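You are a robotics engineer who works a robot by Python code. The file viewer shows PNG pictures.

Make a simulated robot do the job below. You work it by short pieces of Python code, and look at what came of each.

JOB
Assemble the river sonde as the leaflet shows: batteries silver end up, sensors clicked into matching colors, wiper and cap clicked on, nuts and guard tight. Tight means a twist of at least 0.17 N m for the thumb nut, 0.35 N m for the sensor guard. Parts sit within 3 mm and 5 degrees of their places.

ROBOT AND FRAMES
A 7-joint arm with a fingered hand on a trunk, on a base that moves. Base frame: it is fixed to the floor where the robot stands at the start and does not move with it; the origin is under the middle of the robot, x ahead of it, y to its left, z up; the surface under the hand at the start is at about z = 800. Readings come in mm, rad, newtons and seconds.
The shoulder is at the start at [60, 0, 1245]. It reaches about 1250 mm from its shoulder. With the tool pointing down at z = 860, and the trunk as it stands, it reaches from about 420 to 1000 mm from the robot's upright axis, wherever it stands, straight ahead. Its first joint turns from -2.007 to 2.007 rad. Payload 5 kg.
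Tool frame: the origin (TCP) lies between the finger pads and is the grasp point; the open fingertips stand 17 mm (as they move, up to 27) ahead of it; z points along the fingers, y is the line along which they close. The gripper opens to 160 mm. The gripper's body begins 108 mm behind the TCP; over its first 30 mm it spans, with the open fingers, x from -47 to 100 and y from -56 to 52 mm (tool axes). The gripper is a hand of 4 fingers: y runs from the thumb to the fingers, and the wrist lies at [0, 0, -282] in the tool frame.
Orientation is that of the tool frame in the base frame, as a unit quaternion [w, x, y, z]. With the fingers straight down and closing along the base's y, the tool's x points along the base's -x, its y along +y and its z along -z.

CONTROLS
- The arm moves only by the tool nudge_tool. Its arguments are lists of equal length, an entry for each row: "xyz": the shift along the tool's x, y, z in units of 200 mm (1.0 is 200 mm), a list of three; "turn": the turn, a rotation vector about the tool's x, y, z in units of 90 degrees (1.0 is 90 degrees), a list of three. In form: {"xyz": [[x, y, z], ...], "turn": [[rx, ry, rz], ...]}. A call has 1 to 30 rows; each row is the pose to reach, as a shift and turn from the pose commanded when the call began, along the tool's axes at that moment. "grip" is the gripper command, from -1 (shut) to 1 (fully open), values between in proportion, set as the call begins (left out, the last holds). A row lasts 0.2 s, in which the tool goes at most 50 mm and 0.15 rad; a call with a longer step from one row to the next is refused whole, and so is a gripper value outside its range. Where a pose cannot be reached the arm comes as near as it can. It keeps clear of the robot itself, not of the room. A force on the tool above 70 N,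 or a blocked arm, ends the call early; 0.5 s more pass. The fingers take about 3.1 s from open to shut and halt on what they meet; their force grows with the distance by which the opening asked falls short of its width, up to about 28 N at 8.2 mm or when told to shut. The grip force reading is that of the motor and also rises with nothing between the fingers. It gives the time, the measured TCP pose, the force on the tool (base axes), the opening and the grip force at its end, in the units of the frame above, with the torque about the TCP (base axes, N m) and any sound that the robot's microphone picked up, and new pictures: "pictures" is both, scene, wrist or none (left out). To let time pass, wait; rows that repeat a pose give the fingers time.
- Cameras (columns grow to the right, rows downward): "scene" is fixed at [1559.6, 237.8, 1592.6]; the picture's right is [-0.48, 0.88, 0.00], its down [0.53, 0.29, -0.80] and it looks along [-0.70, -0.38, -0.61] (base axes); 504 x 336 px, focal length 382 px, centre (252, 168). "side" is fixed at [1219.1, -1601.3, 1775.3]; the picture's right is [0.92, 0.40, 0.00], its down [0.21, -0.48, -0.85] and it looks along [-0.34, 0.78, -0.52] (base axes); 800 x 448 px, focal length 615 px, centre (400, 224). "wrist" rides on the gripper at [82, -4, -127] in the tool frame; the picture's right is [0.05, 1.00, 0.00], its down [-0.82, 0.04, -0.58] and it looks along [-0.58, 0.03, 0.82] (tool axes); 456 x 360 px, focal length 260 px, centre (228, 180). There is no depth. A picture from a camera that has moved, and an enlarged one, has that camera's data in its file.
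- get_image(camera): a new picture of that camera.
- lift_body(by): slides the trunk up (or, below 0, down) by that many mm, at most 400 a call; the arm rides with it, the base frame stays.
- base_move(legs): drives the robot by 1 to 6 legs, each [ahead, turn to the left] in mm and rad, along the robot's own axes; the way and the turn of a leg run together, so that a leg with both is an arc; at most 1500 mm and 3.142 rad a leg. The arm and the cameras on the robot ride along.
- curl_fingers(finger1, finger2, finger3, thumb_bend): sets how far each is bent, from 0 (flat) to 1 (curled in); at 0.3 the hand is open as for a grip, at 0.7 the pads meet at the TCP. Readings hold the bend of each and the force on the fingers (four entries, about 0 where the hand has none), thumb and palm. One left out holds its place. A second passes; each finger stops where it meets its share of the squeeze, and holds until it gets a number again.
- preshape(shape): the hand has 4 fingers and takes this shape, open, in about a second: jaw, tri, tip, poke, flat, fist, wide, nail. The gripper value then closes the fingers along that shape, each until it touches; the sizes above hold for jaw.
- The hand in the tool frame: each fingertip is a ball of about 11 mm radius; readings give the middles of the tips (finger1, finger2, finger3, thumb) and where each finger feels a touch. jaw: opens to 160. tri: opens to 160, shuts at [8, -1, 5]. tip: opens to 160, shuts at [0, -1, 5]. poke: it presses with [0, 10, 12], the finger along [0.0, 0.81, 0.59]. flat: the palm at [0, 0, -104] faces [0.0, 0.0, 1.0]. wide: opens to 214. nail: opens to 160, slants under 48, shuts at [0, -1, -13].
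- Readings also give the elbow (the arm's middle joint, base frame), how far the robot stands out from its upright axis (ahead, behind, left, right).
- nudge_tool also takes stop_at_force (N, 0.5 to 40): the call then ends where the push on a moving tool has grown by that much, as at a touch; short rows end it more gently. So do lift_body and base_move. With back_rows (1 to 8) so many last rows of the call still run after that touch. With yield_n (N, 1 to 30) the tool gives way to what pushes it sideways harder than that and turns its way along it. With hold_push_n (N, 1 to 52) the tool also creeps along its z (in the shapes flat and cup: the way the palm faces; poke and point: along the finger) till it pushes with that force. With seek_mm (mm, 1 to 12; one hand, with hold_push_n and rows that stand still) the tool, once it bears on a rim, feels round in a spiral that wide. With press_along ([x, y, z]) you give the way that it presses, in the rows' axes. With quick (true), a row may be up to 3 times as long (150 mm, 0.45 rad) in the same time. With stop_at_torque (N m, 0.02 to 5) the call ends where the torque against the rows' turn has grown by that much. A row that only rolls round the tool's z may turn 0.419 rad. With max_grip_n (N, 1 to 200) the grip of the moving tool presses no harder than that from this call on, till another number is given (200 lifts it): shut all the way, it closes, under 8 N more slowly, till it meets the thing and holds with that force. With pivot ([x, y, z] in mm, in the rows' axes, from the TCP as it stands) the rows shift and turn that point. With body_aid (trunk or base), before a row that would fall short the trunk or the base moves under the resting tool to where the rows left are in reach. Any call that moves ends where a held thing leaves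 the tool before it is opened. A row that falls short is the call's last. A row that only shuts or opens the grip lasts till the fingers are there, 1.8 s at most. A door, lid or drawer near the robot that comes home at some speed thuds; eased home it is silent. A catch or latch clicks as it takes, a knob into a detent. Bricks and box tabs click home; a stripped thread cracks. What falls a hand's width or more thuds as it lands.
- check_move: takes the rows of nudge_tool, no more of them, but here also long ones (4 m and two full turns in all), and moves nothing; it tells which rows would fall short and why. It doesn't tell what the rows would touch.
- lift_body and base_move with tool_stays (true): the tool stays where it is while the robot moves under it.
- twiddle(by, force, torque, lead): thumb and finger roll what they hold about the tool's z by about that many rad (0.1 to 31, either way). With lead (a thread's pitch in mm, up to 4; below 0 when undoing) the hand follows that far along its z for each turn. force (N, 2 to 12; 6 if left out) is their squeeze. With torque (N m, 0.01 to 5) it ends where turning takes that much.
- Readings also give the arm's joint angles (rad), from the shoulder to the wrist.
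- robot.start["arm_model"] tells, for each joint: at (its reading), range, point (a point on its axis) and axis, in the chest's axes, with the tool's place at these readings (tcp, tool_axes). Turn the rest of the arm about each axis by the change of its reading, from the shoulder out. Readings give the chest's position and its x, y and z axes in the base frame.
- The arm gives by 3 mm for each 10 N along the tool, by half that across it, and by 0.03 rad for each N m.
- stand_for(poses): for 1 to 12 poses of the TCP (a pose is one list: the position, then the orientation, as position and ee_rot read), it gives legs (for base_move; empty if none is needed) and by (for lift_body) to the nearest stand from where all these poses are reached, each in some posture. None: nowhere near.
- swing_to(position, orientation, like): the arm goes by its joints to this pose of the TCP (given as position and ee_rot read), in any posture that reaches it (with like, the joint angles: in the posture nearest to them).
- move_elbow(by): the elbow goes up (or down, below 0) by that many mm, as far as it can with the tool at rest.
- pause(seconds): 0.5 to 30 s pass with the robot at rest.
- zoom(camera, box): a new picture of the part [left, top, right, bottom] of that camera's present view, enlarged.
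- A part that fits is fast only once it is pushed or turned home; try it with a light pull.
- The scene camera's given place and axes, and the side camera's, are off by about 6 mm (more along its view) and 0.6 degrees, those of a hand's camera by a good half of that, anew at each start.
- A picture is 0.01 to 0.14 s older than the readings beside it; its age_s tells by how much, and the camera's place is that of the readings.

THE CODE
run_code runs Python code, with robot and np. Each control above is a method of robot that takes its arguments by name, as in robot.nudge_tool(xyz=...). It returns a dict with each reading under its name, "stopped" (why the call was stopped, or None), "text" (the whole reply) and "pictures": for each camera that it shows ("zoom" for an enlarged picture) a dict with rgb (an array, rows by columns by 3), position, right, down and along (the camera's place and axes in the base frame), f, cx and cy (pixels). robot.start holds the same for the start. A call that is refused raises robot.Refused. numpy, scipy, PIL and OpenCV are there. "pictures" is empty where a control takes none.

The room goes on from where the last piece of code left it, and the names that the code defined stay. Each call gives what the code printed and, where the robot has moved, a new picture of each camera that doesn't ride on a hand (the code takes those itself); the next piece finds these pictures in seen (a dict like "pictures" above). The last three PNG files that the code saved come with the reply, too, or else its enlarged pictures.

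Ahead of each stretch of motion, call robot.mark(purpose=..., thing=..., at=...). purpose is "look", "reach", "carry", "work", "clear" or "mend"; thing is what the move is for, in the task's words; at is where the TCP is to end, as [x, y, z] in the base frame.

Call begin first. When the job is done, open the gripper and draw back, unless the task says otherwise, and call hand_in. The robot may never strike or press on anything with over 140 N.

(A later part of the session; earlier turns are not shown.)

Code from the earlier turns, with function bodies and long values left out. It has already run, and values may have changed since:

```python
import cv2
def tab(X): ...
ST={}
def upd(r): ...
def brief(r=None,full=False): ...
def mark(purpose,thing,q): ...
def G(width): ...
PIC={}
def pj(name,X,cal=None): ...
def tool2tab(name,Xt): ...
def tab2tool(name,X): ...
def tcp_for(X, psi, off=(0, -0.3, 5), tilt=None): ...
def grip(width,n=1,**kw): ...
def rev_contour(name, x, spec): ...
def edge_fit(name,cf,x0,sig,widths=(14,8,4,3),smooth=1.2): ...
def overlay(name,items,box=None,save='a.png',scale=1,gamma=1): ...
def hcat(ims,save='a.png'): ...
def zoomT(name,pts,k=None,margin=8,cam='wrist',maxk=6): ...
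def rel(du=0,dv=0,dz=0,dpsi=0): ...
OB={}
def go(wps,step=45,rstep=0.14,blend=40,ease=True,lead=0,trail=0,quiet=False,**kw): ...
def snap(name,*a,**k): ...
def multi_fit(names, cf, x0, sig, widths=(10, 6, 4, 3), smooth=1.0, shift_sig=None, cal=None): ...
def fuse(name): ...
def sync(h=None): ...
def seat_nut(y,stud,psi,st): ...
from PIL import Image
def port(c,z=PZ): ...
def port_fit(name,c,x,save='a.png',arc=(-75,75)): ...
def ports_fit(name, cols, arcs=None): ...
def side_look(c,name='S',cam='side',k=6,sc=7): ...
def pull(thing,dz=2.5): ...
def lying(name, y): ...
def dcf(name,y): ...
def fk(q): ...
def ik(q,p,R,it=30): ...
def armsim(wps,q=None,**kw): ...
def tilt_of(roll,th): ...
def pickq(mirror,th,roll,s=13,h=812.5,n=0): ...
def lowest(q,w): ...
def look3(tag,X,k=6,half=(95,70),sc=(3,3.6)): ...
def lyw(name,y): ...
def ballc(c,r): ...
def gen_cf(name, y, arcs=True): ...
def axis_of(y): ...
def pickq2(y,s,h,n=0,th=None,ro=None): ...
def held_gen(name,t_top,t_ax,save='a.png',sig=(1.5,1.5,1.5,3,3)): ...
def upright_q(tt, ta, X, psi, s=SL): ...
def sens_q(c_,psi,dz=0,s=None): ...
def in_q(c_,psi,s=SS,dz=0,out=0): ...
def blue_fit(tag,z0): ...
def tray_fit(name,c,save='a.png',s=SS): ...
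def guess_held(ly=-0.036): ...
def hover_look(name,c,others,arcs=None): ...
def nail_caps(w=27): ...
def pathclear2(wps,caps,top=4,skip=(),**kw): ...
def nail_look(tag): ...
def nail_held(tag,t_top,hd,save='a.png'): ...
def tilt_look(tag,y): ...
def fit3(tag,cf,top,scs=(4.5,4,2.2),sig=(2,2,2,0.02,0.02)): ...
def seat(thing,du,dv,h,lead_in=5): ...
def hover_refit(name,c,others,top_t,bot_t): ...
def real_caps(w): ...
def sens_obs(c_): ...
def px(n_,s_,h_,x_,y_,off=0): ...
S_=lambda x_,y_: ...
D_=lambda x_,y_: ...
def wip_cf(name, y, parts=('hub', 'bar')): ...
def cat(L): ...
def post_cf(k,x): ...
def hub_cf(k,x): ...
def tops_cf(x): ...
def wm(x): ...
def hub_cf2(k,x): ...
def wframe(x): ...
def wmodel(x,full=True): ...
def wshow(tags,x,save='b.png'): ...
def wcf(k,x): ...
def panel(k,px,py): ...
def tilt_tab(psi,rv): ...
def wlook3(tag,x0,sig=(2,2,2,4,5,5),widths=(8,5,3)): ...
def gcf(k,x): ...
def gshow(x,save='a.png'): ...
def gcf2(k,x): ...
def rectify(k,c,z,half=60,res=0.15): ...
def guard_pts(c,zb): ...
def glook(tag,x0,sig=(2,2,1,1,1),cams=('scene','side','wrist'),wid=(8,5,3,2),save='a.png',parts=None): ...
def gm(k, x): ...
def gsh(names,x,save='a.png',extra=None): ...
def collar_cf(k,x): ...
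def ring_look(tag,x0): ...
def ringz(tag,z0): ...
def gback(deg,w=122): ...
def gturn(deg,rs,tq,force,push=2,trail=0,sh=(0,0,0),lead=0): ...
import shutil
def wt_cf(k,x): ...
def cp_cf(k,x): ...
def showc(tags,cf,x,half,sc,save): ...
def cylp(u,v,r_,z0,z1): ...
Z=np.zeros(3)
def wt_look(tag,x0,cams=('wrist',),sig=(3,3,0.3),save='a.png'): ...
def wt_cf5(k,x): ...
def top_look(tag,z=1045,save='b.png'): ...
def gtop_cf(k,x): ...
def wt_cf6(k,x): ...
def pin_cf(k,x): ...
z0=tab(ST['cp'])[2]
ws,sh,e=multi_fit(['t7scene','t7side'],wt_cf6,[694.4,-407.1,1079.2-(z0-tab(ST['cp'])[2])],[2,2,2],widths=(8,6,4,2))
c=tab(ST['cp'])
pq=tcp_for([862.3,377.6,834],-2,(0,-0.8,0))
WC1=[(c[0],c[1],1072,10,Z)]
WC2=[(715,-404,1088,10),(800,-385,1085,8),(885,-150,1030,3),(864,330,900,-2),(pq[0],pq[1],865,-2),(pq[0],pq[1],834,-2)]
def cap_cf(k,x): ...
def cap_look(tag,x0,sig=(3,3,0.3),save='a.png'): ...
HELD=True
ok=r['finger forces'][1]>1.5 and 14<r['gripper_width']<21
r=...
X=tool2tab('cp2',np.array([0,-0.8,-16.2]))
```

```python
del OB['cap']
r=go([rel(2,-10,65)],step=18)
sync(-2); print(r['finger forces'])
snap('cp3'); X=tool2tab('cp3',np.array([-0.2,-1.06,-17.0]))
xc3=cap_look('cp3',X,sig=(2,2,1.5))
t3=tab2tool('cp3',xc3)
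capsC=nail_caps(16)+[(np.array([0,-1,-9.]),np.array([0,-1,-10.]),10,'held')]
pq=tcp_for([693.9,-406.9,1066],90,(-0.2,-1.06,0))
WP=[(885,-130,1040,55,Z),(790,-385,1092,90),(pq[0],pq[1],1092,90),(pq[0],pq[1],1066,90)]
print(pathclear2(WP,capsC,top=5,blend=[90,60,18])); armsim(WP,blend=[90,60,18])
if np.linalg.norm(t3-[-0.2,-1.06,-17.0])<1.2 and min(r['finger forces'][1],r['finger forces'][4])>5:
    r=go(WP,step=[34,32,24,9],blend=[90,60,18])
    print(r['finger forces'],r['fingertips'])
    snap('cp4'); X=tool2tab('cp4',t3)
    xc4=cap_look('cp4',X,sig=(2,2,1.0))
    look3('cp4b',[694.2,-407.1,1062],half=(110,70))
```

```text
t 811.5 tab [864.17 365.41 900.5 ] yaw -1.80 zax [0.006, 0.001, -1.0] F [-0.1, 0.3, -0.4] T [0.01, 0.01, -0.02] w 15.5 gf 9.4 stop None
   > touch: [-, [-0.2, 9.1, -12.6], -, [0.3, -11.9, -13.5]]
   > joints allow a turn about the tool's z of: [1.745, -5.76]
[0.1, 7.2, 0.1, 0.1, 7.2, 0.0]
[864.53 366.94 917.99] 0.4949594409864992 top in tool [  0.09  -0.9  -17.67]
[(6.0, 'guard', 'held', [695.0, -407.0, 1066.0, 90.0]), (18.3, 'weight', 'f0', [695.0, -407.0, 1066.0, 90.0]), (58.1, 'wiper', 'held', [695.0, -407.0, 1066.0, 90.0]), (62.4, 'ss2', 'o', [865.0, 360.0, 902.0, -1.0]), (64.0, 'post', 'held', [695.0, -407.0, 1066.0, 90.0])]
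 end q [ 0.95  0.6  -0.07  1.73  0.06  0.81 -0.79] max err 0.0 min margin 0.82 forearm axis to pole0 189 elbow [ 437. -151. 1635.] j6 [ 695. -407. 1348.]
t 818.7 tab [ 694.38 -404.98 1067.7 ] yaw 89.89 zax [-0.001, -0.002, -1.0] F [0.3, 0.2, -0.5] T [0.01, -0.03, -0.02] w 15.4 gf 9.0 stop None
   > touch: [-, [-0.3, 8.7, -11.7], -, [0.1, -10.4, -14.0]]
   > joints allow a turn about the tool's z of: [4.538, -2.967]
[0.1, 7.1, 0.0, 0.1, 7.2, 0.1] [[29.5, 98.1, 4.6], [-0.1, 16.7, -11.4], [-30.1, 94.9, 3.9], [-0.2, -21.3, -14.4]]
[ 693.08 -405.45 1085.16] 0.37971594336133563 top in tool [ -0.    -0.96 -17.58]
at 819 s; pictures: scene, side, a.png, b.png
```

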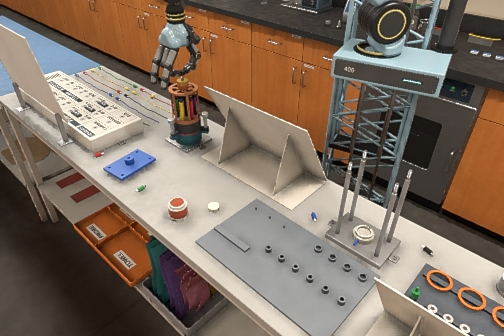

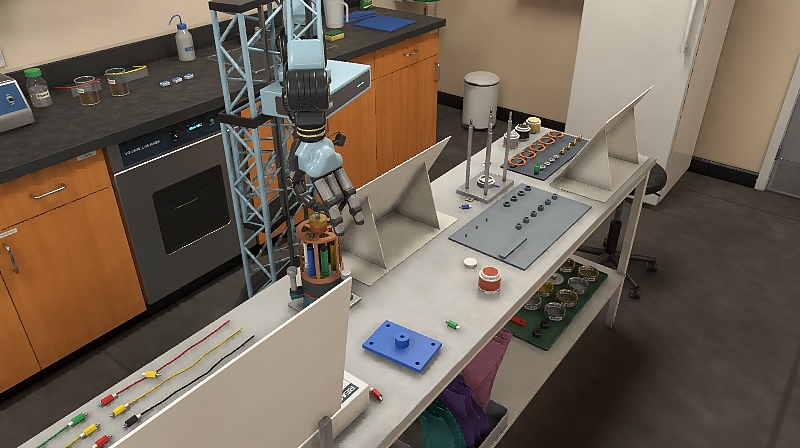

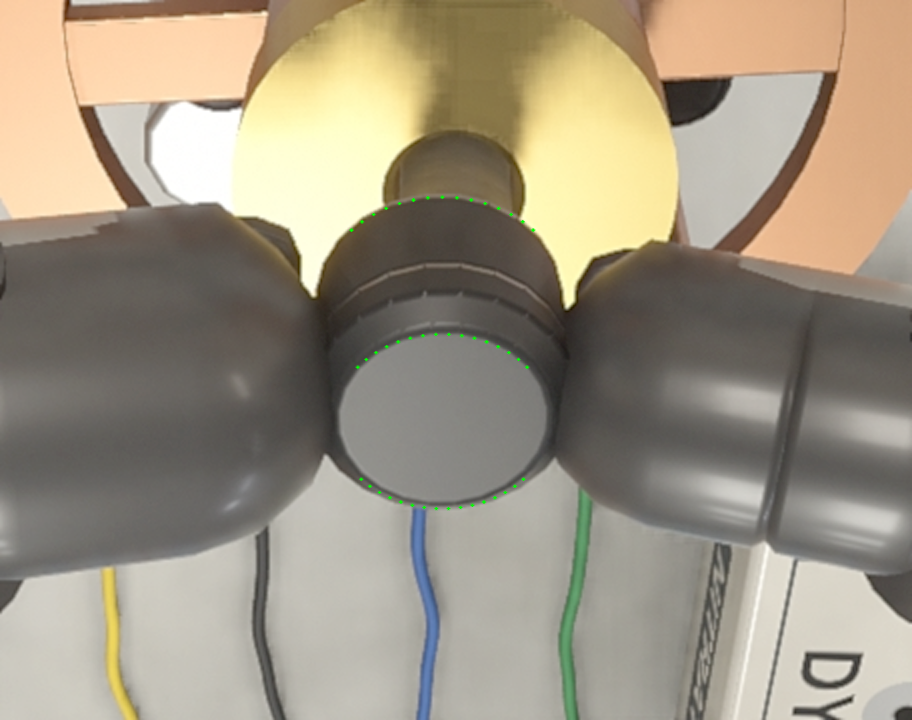

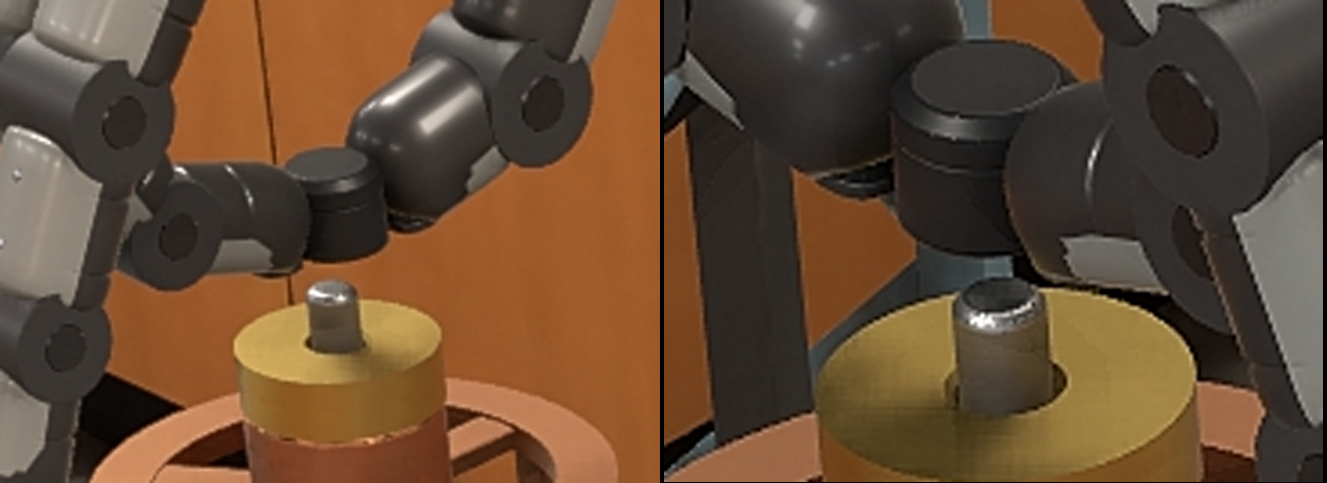

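```python
def capf_cf(k,x):
    t=[*x[:3],0,0]
    if 'scene' in k: return rev_contour(k,t,[('c',15.9,10,-80,35),('c',0,7.9,140,240),('s',11,15,10,(-1,))])
    return rev_contour(k,t,[('c',15.9,10,-10,80),('c',0,7.9,120,230),('s',7,14.5,10,(1,)),('c',0,7.9,-10,80)])
def pin2_cf(k,x): return rev_contour(k,[x[0],x[1],1059.7,0,0],[('s',3,10,4.9)])
def capfix(tag,x0,pin=True):
    cx,sh,e=multi_fit([tag+'scene',tag+'side'],capf_cf,x0,[2,2,1.5],widths=(6,4,2)); print('cap',cx,e)
    items=lambda k:[capf_cf(k,cx)[0]]
    if pin:
        pn,sh,e=multi_fit([tag+'scene',tag+'side'],pin2_cf,[694.4,-407.1],[2,2],widths=(4,3,2)); print('pin',pn,e,'offset',cx[:2]-pn)
        items=lambda k:[capf_cf(k,cx)[0],pin2_cf(k,pn)[0]]
    ims=[]
    for k,s_ in ((tag+'scene',6.),(tag+'side',4.4)):
        uv=pj(k,np.array([[694.2,-407.1,1064]]))[0]; h=360/s_
        ims.append(overlay(k,items(k),[uv[0]-h,uv[1]-h,uv[0]+h,uv[1]+h],save=None,scale=s_,gamma=0.7))
    hcat(ims,'b.png'); return cx
cx=capfix('cp4b',[693.5,-405.5,1084.7])
pw,e=edge_fit('cp4',lambda x:rev_contour('cp4',[*x,0,0],[('c',0,20,40,95),('c',0,20,-95,-40),('c',0,6.3,-80,80)]),[694,-407,1048.2],[2,2,0.3],widths=(8,5,3)); print('weight by wrist',pw,e,'offset',xc4[:2]-pw[:2])
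```

```text
cap [ 693.43 -405.36 1084.68] {'cp4bscene': 0.23, 'cp4bside': 0.31}
pin [ 694.49 -407.1 ] {'cp4bscene': 0.25, 'cp4bside': 0.25} offset [-1.07  1.74]
weight by wrist [ 694.22 -406.86 1048.19] 0.25355297796694626 offset [-1.14  1.42]
at 819 s; pictures: b.png
```

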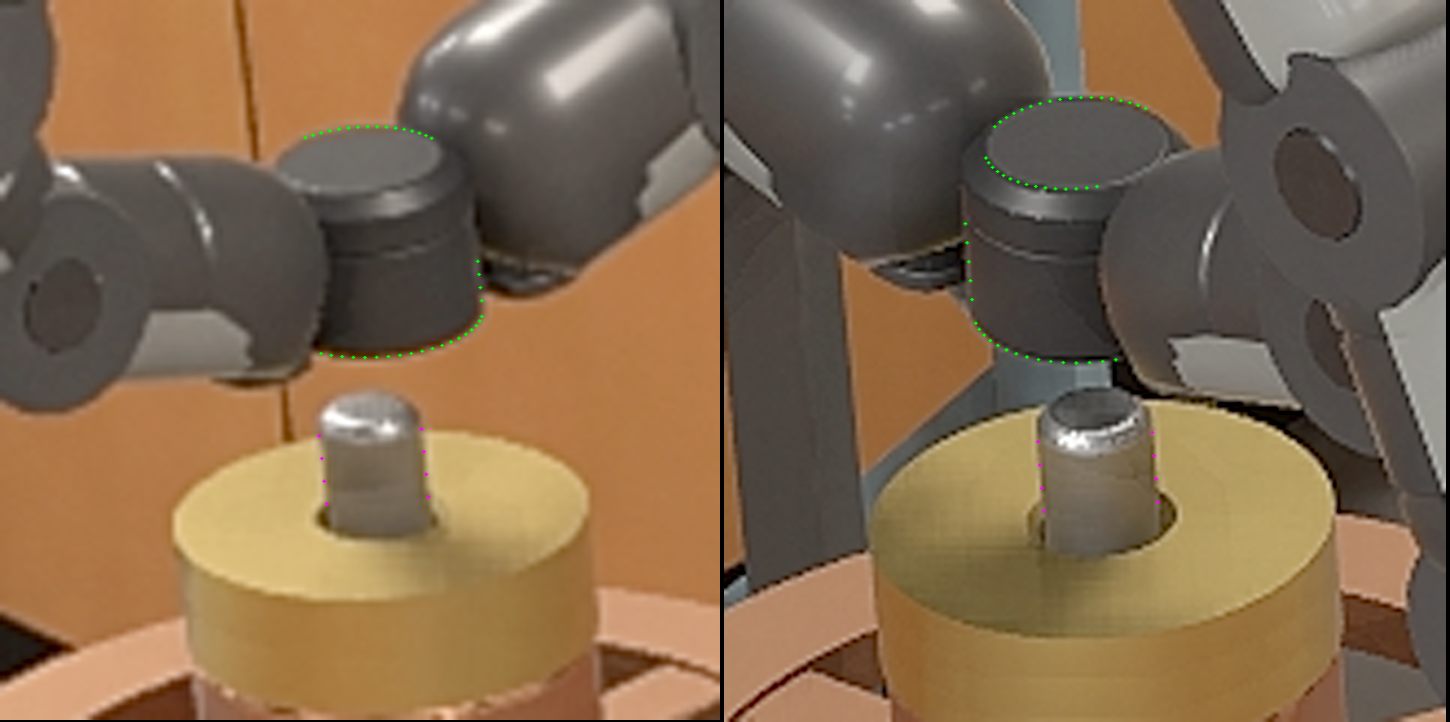

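```python
z0=tab(ST['cp'])[2]
mark('carry','cap',rel(1.1,-1.65,-18.2))
r=go([rel(1.1,-1.65,-4),rel(1.1,-1.65,-18.2)],step=[4,3],blend=0.5,ease=False,stop_at_force=2.5)
dz=z0-tab(ST['cp'])[2]; print(dz,r['finger forces'],r['fingertips'])
look3('cp5b',[694.2,-407.1,1062],half=(110,70))
cx=capfix('cp5b',[694.4,-407.1,1084.7-dz],pin=False)
snap('cp5'); xc5=cap_look('cp5',cx,sig=(2,2,0.5))
```

```text
t 820.3 tab [ 694.13 -407.53 1050.6 ] yaw 89.79 zax [-0.003, -0.0, -1.0] F [0.3, 0.5, -0.1] T [-0.02, -0.04, 0.02] w 15.4 gf 8.8 stop None
   > touch: [-, [0.1, 8.2, -11.5], -, [-0.4, -11.0, -14.5]]
   > joints allow a turn about the tool's z of: [4.538, -3.142]
18.200000000000045 [0.0, 7.2, 0.0, 0.0, 7.1, 0.0] [[29.5, 98.1, 4.6], [-0.1, 16.7, -11.4], [-30.1, 94.9, 3.9], [-0.2, -21.3, -14.4]]
cap [ 694.47 -407.01 1066.58] {'cp5bscene': 0.24, 'cp5bside': 0.41}
[ 693.96 -407.7  1066.88] 0.2518105116728735 top in tool [ -0.34  -0.9  -17.11]
at 820 s; pictures: scene, side, b.png, a.png
```

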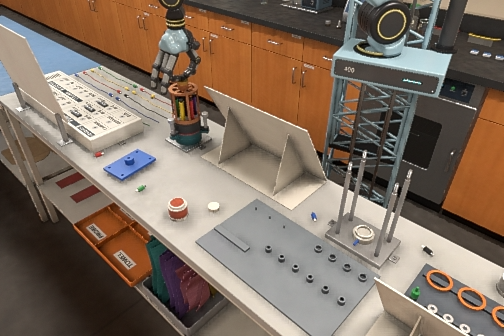

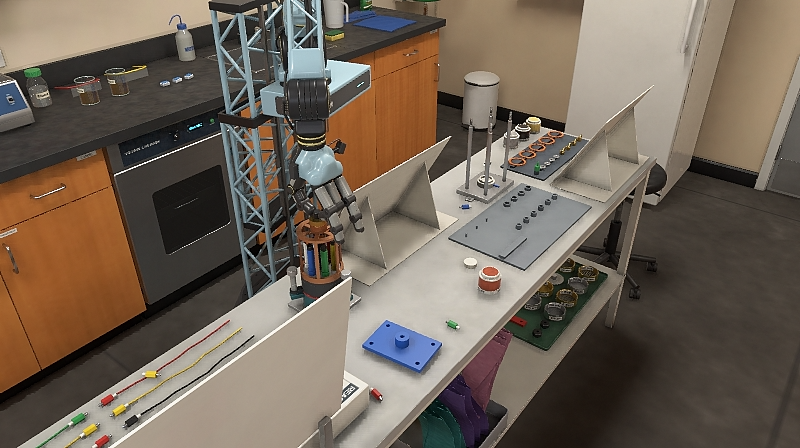

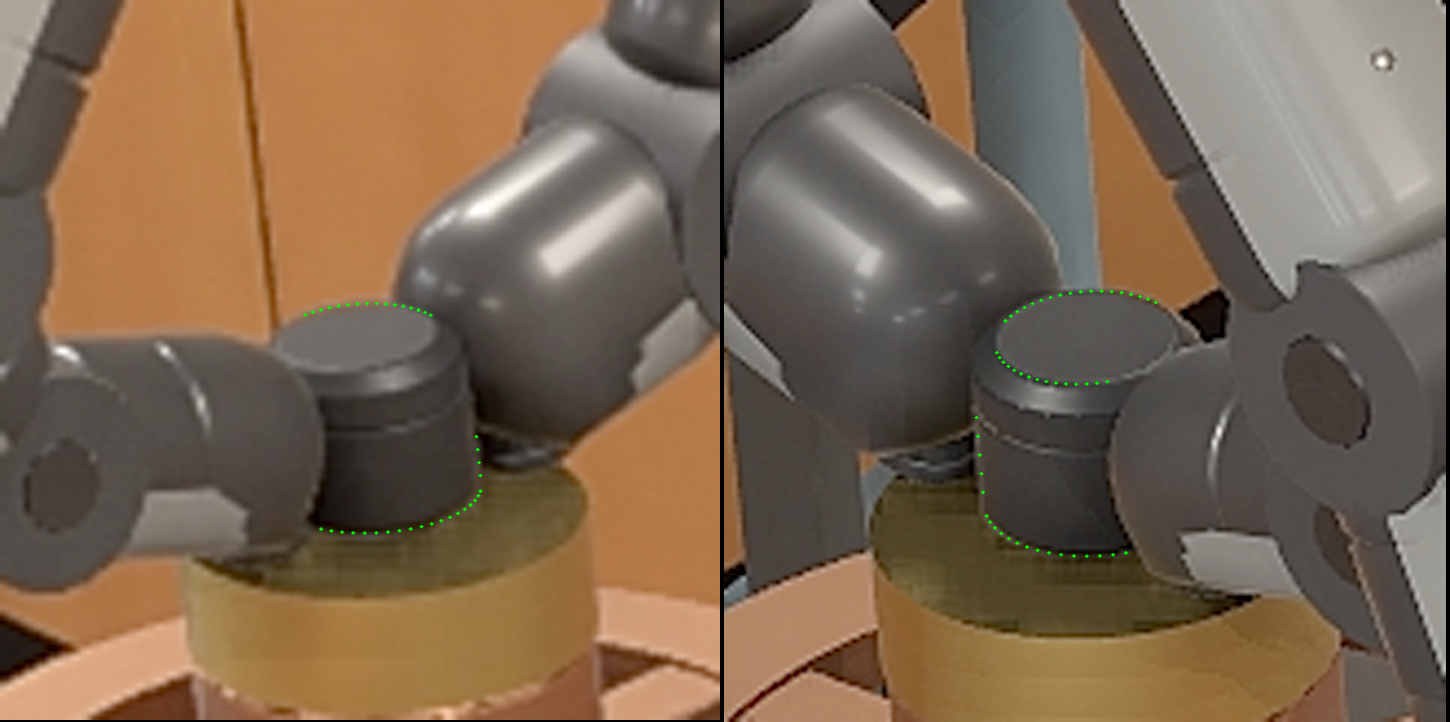

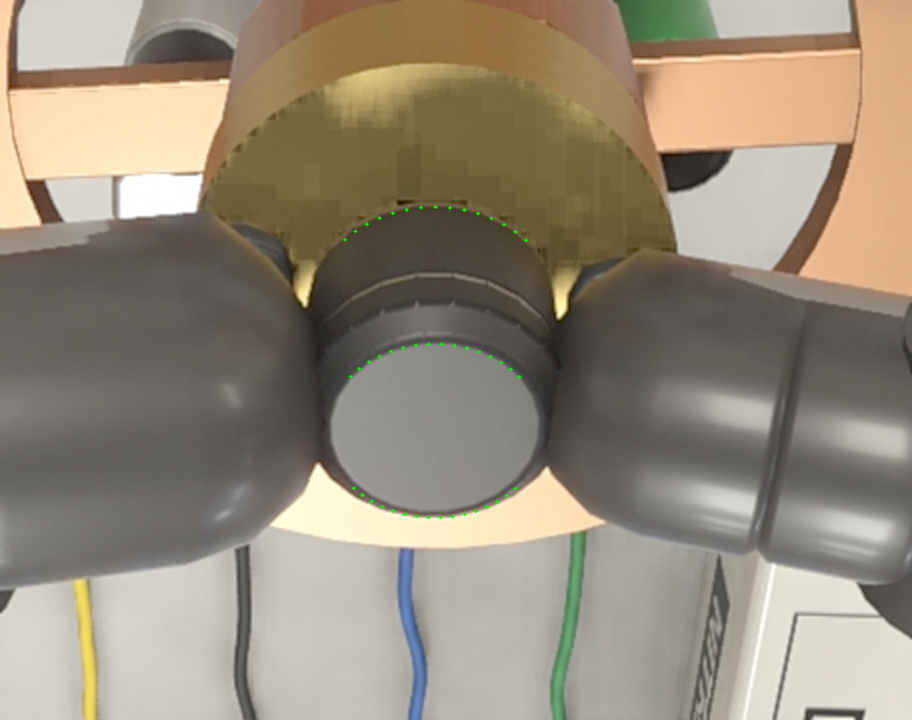

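```python
c=tab(ST['cp']); ps=ST['psi']
mark('work','cap',(c[0]-20.6,c[1],1062))
r=go([(c[0],c[1],c[2]+22,ps),(c[0]-20.6,c[1],c[2]+22,ps),(c[0]-20.6,c[1],c[2]+19,ps)],step=[10,14,6],blend=[4,1.5],lead=1,grip=G(28))
print(r['finger forces'],r['fingertips'])
look3('cp6b',[694.2,-407.1,1062],half=(110,70))
cx=capfix('cp6b',[694.4,-407.1,1065.4],pin=False)
snap('cp6'); print(tab2tool('cp6',cx))
Image.fromarray(cv2.resize(PIC['cp6']['rgb'][80:280,130:380],None,fx=3.5,fy=3.5,interpolation=cv2.INTER_CUBIC)).save('a.png')
```

```text
t 822.8 tab [ 673.23 -406.82 1068.9 ] yaw 89.79 zax [-0.003, -0.0, -1.0] F [0.1, 0.0, 0.7] T [-0.03, -0.01, -0.02] w 28.0 gf 0.0 stop None
   > joints allow a turn about the tool's z of: [4.538, -2.967]
[0.0, 0.0, 0.0, 0.1, 0.0, 0.1] [[30.5, 124.8, -13.8], [-0.4, 25.3, -11.5], [-30.7, 123.8, -15.1], [0.0, -27.8, -13.8]]
cap [ 694.76 -407.15 1066.07] {'cp6bscene': 0.32, 'cp6bside': 0.42}
[ 0.35 20.78  2.74]
at 823 s; pictures: scene, side, b.png, a.png
```

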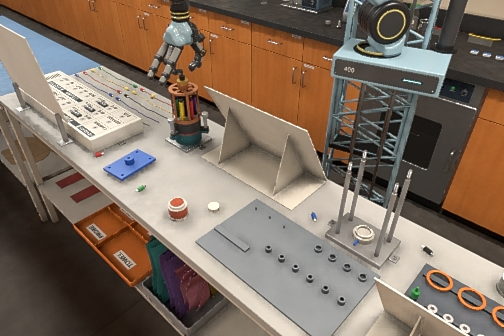

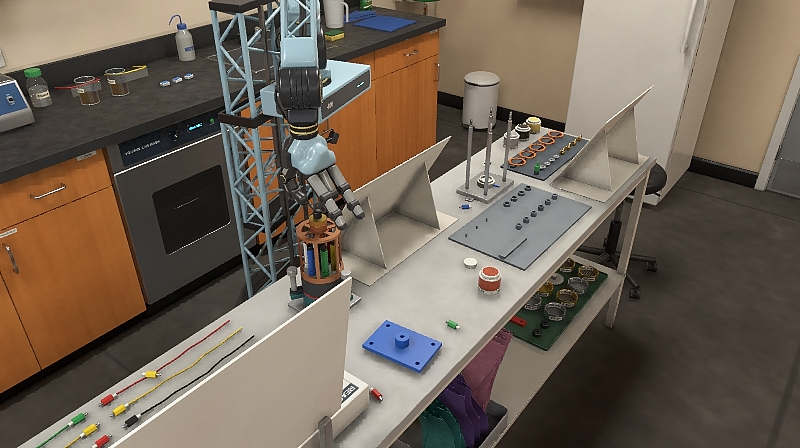

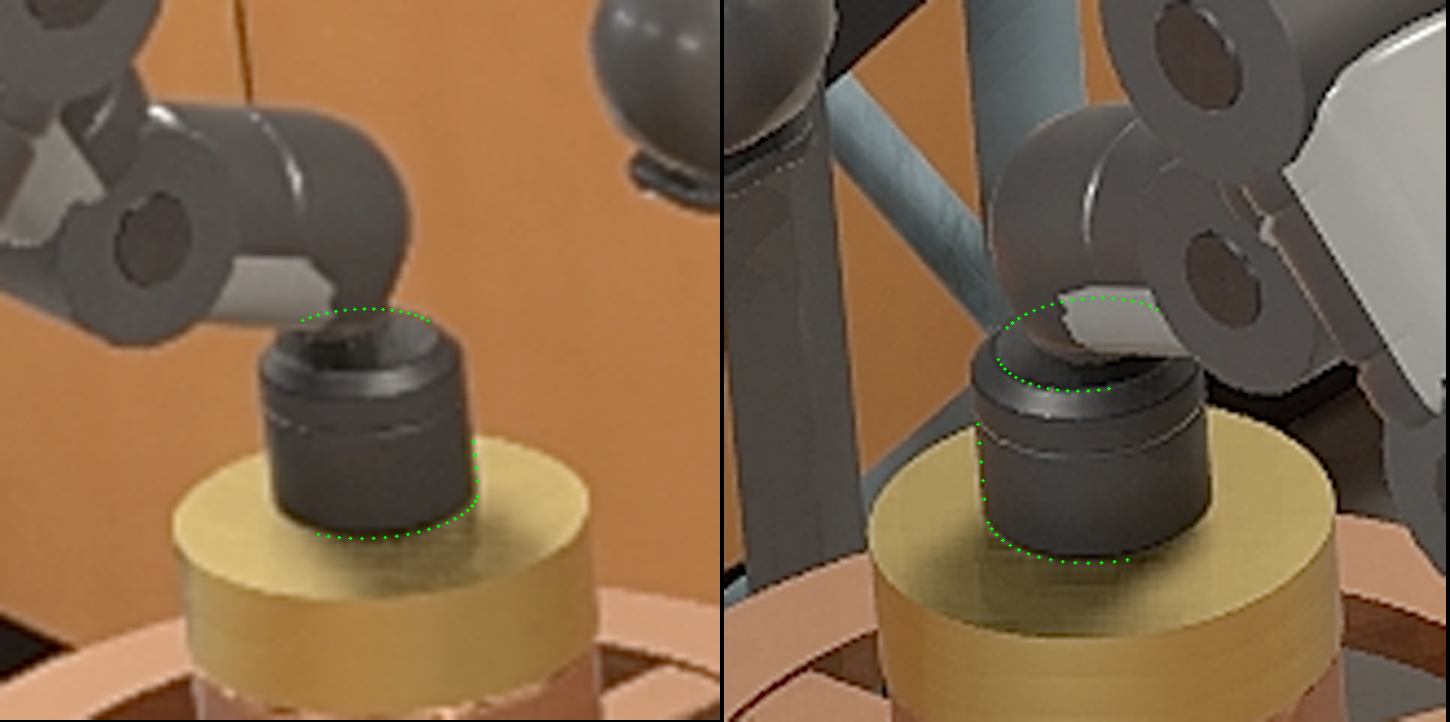

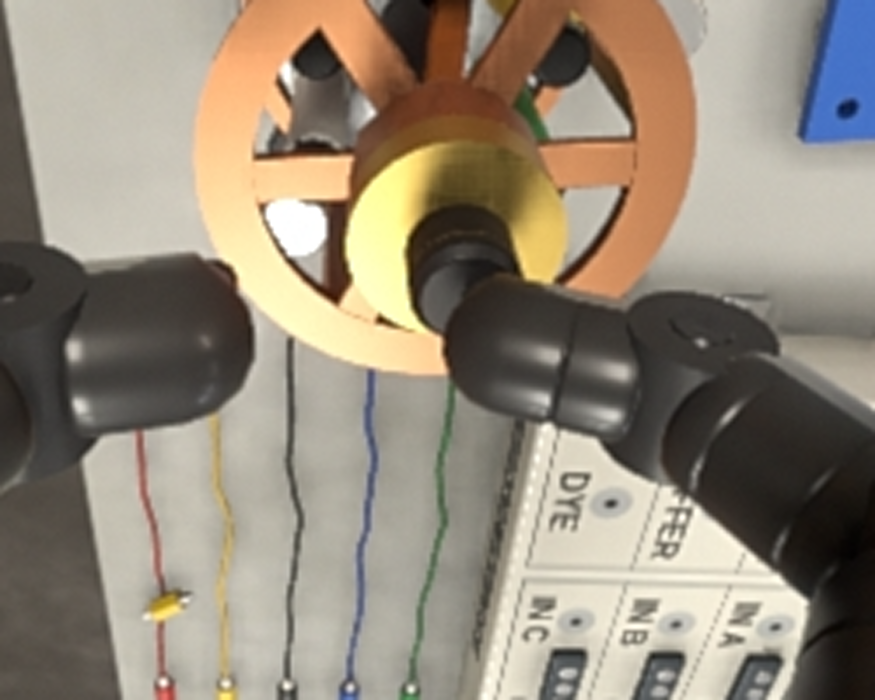

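```python
z1=tab(ST['cp'])[2]
mark('work','cap',rel(dz=-8))
r=go([rel(0,0,-2),rel(0,0,-14)],step=[3,2],blend=0.3,ease=False,stop_at_force=11)
print(z1-tab(ST['cp'])[2], r['finger forces'],r['fingertips'][1],r['fingertips'][3])
look3('cp7b',[694.2,-407.1,1062],half=(110,70))
cx=capfix('cp7b',[694.4,-407.1,1064.7],pin=False)
```

```text
t 824.7 tab [ 675.27 -408.24 1066.  ] yaw 89.89 zax [0.005, -0.004, -1.0] F [0.0, -0.7, 5.4] T [0.0, -0.11, -0.01] w 27.1 gf 0.0 stop stopped in row 7: the force on the tool changed by as much as was asked; the commanded pose now lies on the row's line, as far along as the tool got
   > touch: [-, [0.7, 17.9, -0.8], -, -]
   > joints allow a turn about the tool's z of: [4.538, -2.967]
   > heard: snap
   > stopped in row 7: the force on the tool changed by as much as was asked; the commanded pose now lies on the row's line, as far along as the tool got
2.7353547715604236 [0.1, 6.2, 0.1, 0.0, 0.1, 0.1] [0.3, 24.1, -10.8] [0.0, -27.8, -13.8]
cap [ 694.66 -407.   1064.94] {'cp7bscene': 0.25, 'cp7bside': 0.46}
at 825 s; pictures: scene, side, b.png
```

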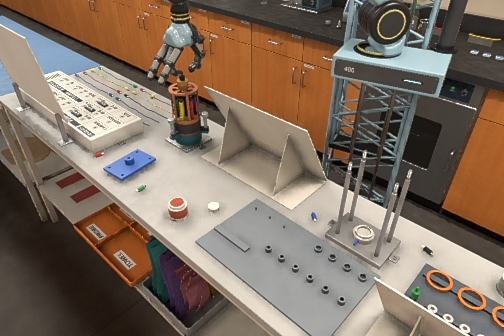

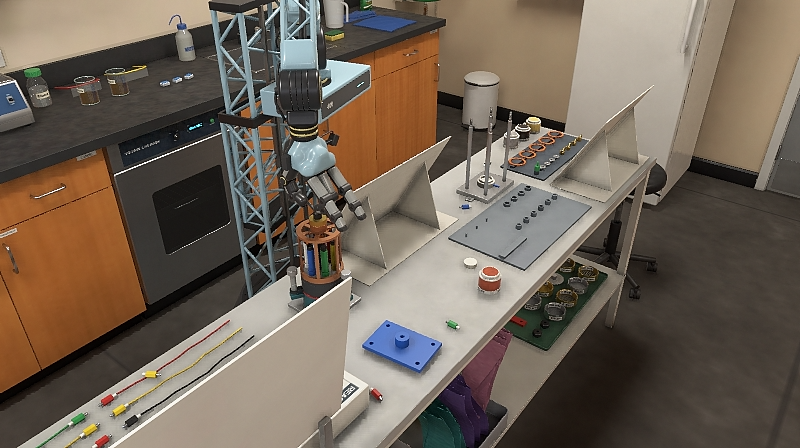

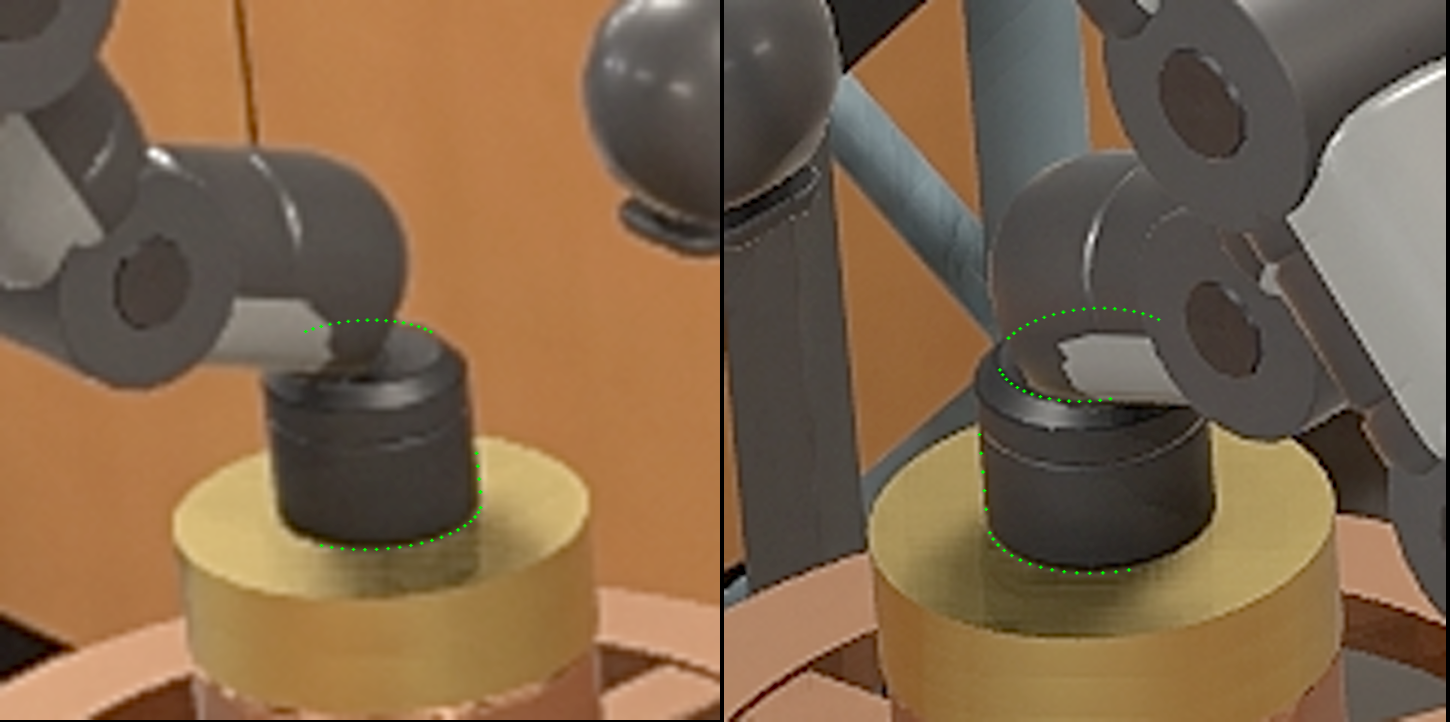

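```python
c=tab(ST['cp']); ps=ST['psi']; print(c)
mark('work','cap',(c[0]+20.6,c[1],1049))
r=go([(c[0],c[1],c[2]+7,ps),(c[0]+20.6,c[1],c[2]+7,ps),(c[0]+20.6,c[1],c[2]-15,ps)],step=[7,14,8],blend=[1.5,3])
print(r['finger forces'],r['fingertips'])
look3('cp8b',[694.2,-407.1,1062],half=(110,70))
cx=capfix('cp8b',[694.4,-407.1,1064.9],pin=False)
HELD=False
snap('cp8'); xc8=cap_look('cp8',cx,sig=(2,2,1.0))
```

```text
[ 674.16 -407.41 1066.02]
t 826.4 tab [ 695.5  -407.99 1047.9 ] yaw 89.79 zax [-0.002, -0.003, -1.0] F [-0.5, 0.2, 1.4] T [-0.03, -0.02, 0.0] w 28.7 gf 0.0 stop None
   > touch: [-, [0.6, 17.7, -1.0], -, -]
   > joints allow a turn about the tool's z of: [4.538, -3.142]
[0.1, 1.1, 0.0, 0.1, 0.0, 0.1] [[30.0, 124.4, -14.9], [-0.8, 24.0, -11.3], [-30.7, 123.8, -15.1], [0.0, -27.8, -13.8]]
cap [ 694.6  -406.87 1065.06] {'cp8bscene': 0.25, 'cp8bside': 0.29}
[ 694.19 -406.83 1064.82] 0.28983422909606515 top in tool [  1.01  -0.98 -17.51]
at 826 s; pictures: scene, side, b.png, a.png
```

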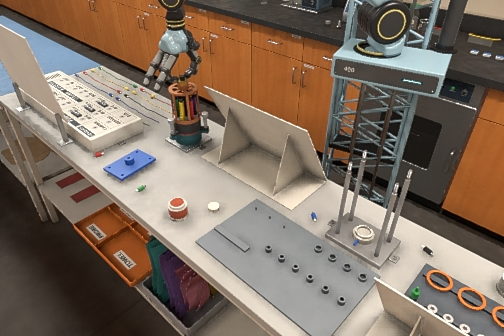

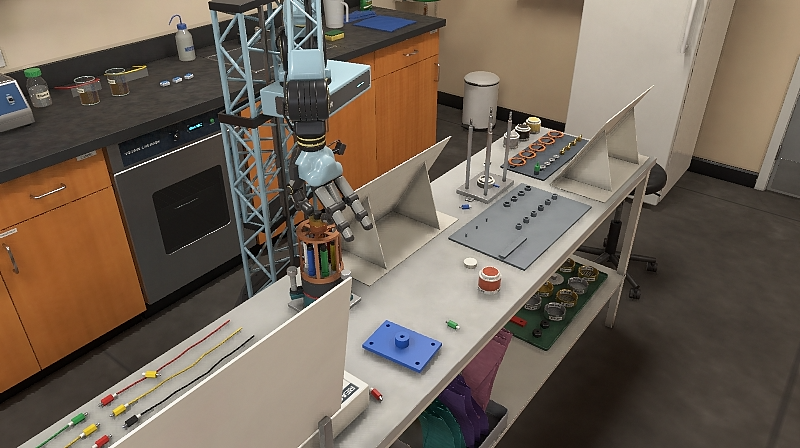

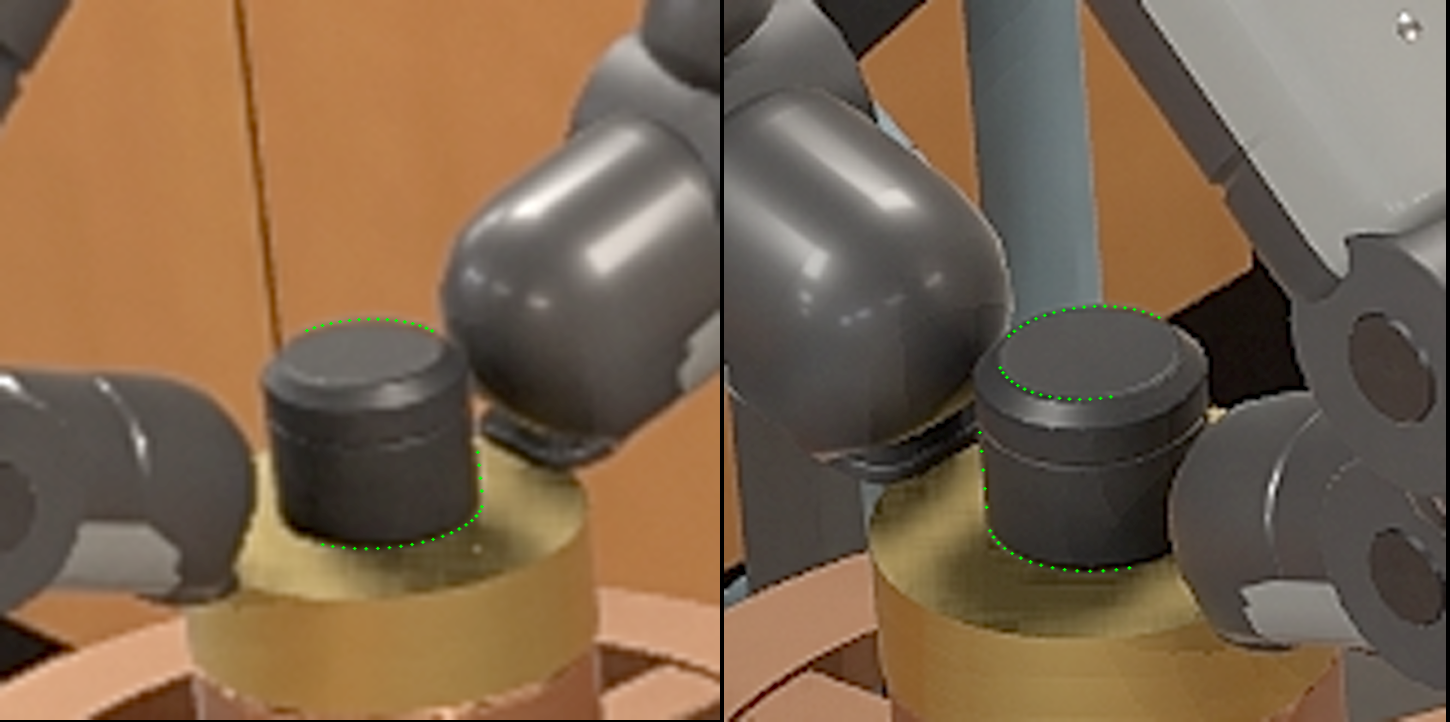

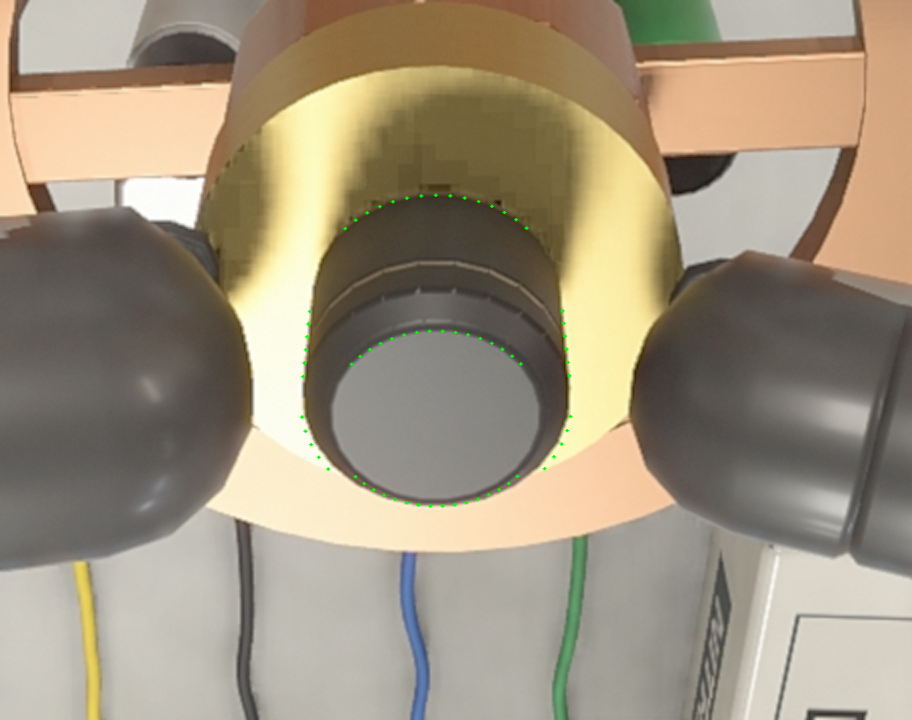

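```python
mark('work','cap',rel(0,0.7,2.5))
r=go([rel(0,0.7,1.3)],ease=False,trail=1,grip=-1,max_grip_n=4)
print(r['finger forces'],r['fingertips'][1],r['fingertips'][3])
r=go([rel(dz=2.5)],step=1,ease=False,stop_at_force=2.2)
print(r['finger forces'],r['fingertips'][1],r['fingertips'][3])
look3('cp9b',[694.2,-407.1,1062],half=(110,70))
cx=capfix('cp9b',[694.4,-407.1,1064.9],pin=False); shutil.copy('b.png','a.png')
mark('clear','cap',rel())
r=grip(32)
look3('cp10b',[694.2,-407.1,1062],half=(110,70))
cx=capfix('cp10b',[694.4,-407.1,1064.9],pin=False)
```

```text
t 827.2 tab [ 693.71 -407.13 1049.2 ] yaw 89.79 zax [-0.002, -0.003, -1.0] F [1.8, 0.5, 1.6] T [-0.02, 0.03, -0.02] w 16.0 gf 3.5 stop None
   > touch: [-, [0.7, 9.2, -11.1], -, [0.0, -10.0, -13.3]]
   > joints allow a turn about the tool's z of: [4.538, -3.142]
[0.0, 2.5, 0.0, 0.1, 1.8, 0.1] [0.1, 17.5, -11.1] [-0.2, -21.9, -13.7]
t 828.4 tab [ 694.1  -407.02 1049.6 ] yaw 89.73 zax [-0.003, -0.0, -1.0] F [0.7, -1.0, 0.4] T [0.01, 0.02, 0.0] w 15.6 gf 3.1 stop stopped in row 3: the force on the tool changed by as much as was asked; the commanded pose now lies on the row's line, as far along as the tool got
   > touch: [-, [-0.1, 9.3, -11.6], -, [0.8, -10.7, -14.2]]
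   > joints allow a turn about the tool's z of: [4.538, -3.142]
   > stopped in row 3: the force on the tool changed by as much as was asked; the commanded pose now lies on the row's line, as far along as the tool got
[0.0, 3.7, 0.0, 0.0, 2.7, 0.0] [-0.5, 18.4, -11.0] [0.4, -22.2, -14.4]
cap [ 694.59 -406.83 1065.06] {'cp9bscene': 0.23, 'cp9bside': 0.29}
t 830.1 tab [ 693.78 -407.   1049.7 ] yaw 89.73 zax [-0.002, -0.003, -1.0] F [-0.5, -0.1, 0.5] T [0.0, 0.01, 0.0] w 31.8 gf 0.0 stop None
   > mean force: [0.37, -0.09, 0.15]
   > joints allow a turn about the tool's z of: [4.538, -3.142]
   tips [0.0, 26.2, -12.3] [-0.1, -29.3, -13.9] [0.1, 0.0, 0.1, 0.0, 0.0, 0.0]
cap [ 694.63 -406.86 1065.06] {'cp10bscene': 0.22, 'cp10bside': 0.37}
at 830 s; pictures: scene, side, a.png, b.png
```

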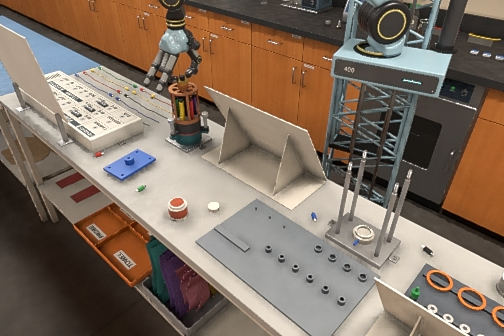

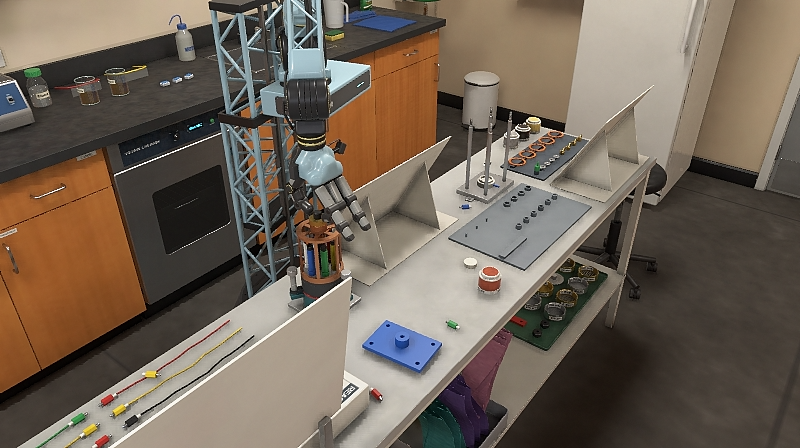

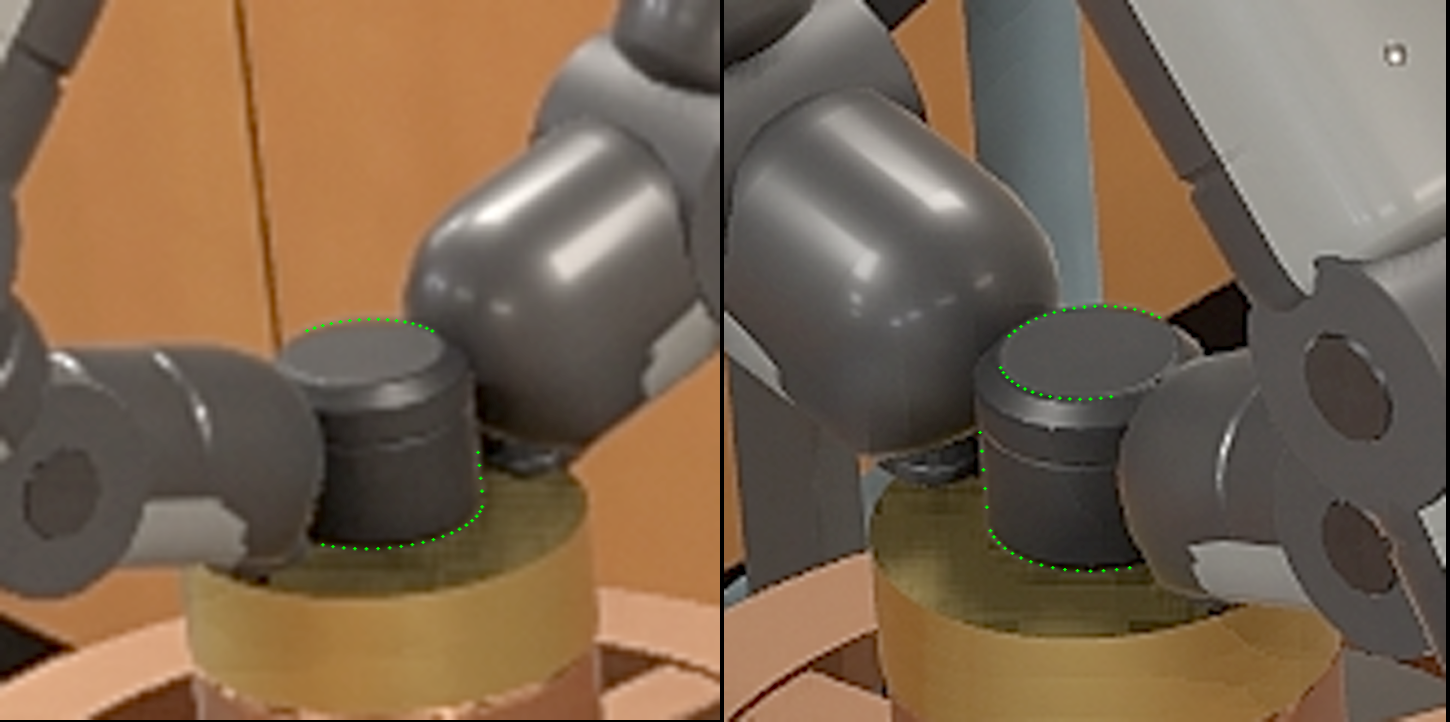

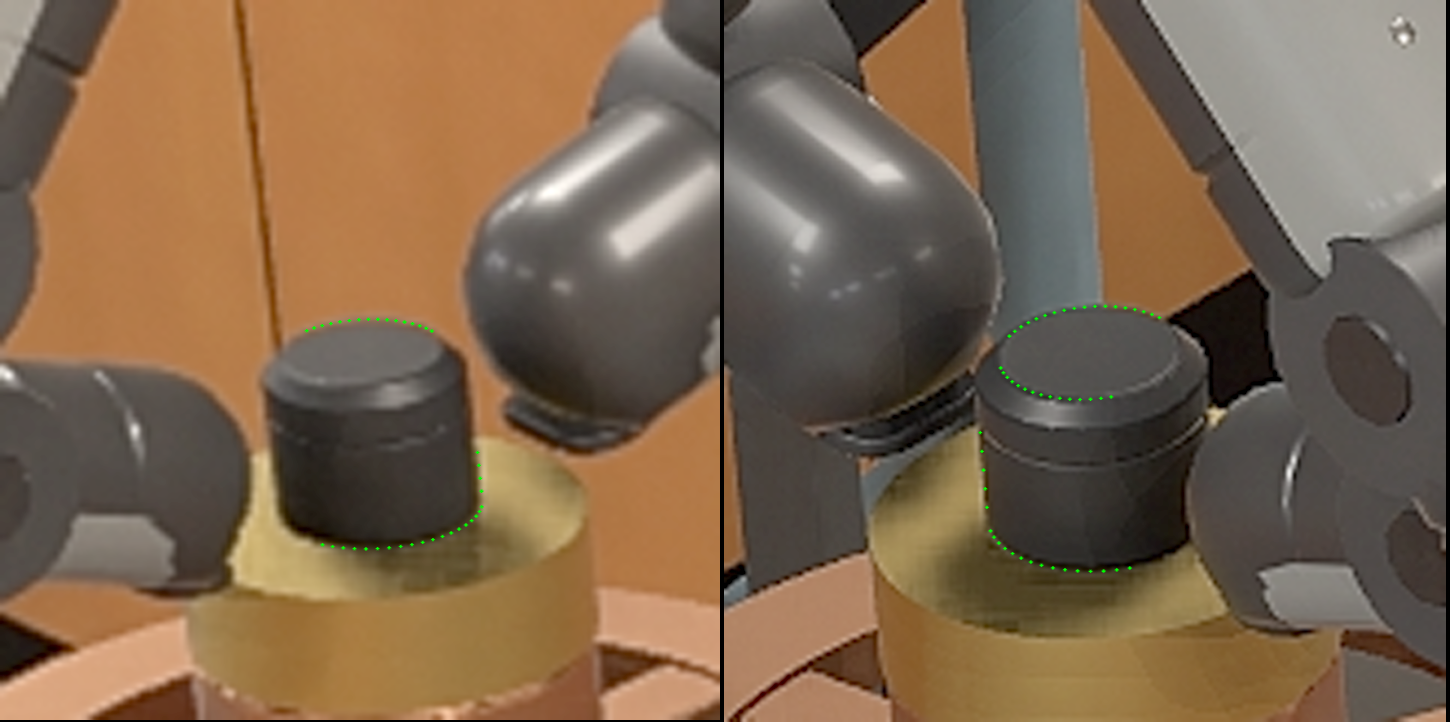

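```python
c=tab(ST['cp']); q=(740,-360,1215,90)
mark('clear','river sonde',q)
r=go([(c[0],c[1],1130,90),q],step=30,blend=35,grip=1.0,trail=2)
S=np.array([694,-407,935])
pts=[S+[a_,b_,z_] for a_ in (-85,85) for b_ in (-85,85) for z_ in (-135,135)]
zoomT('fin_scene',pts,cam='scene',margin=2); zoomT('fin_side',pts,cam='side',margin=2)
hcat([overlay('fin_scene',[],[110,0,400,336],save=None,scale=2.6),overlay('fin_side',[],[210,0,590,448],save=None,scale=1.95)],'a.png')
look3('finw',[694.1,-406.8,998],half=(130,80))
ims=[]
for k in ['finwscene','finwside']:
    uv=pj(k,np.array([[694.1,-406.8,998]]))[0]
    tops=np.vstack([rev_contour(k,[*port(c_,988.3),0,0],[('c',0.8,7.2,100,260)])[0] for c_ in ('red','yellow','green','blue','white','purple')])
    ims.append(overlay(k,[wmodel([693.6,-406.9,1007.4,89.9,0,0])[0],tops],[uv[0]-150,uv[1]-90,uv[0]+150,uv[1]+110],save=None,scale=3,gamma=0.7))
hcat(ims,'b.png')
zoomT('fin_w',[[694+a_,-407+b_,z_] for a_ in (-70,70) for b_ in (-70,70) for z_ in (900,1065)],margin=2)
overlay('fin_w',[],scale=2,save='c.png');
```

```text
t 832.6 tab [ 738.96 -360.42 1211.9 ] yaw 89.73 zax [-0.003, -0.0, -1.0] F [0.5, 0.1, -0.4] T [-0.01, 0.02, 0.0] w 159.7 gf 0.0 stop None
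   > mean force: [0.09, 0.22, 0.38]
   > joints allow a turn about the tool's z of: [4.363, -3.142]
at 833 s; pictures: scene, side, a.png, b.png, c.png
```

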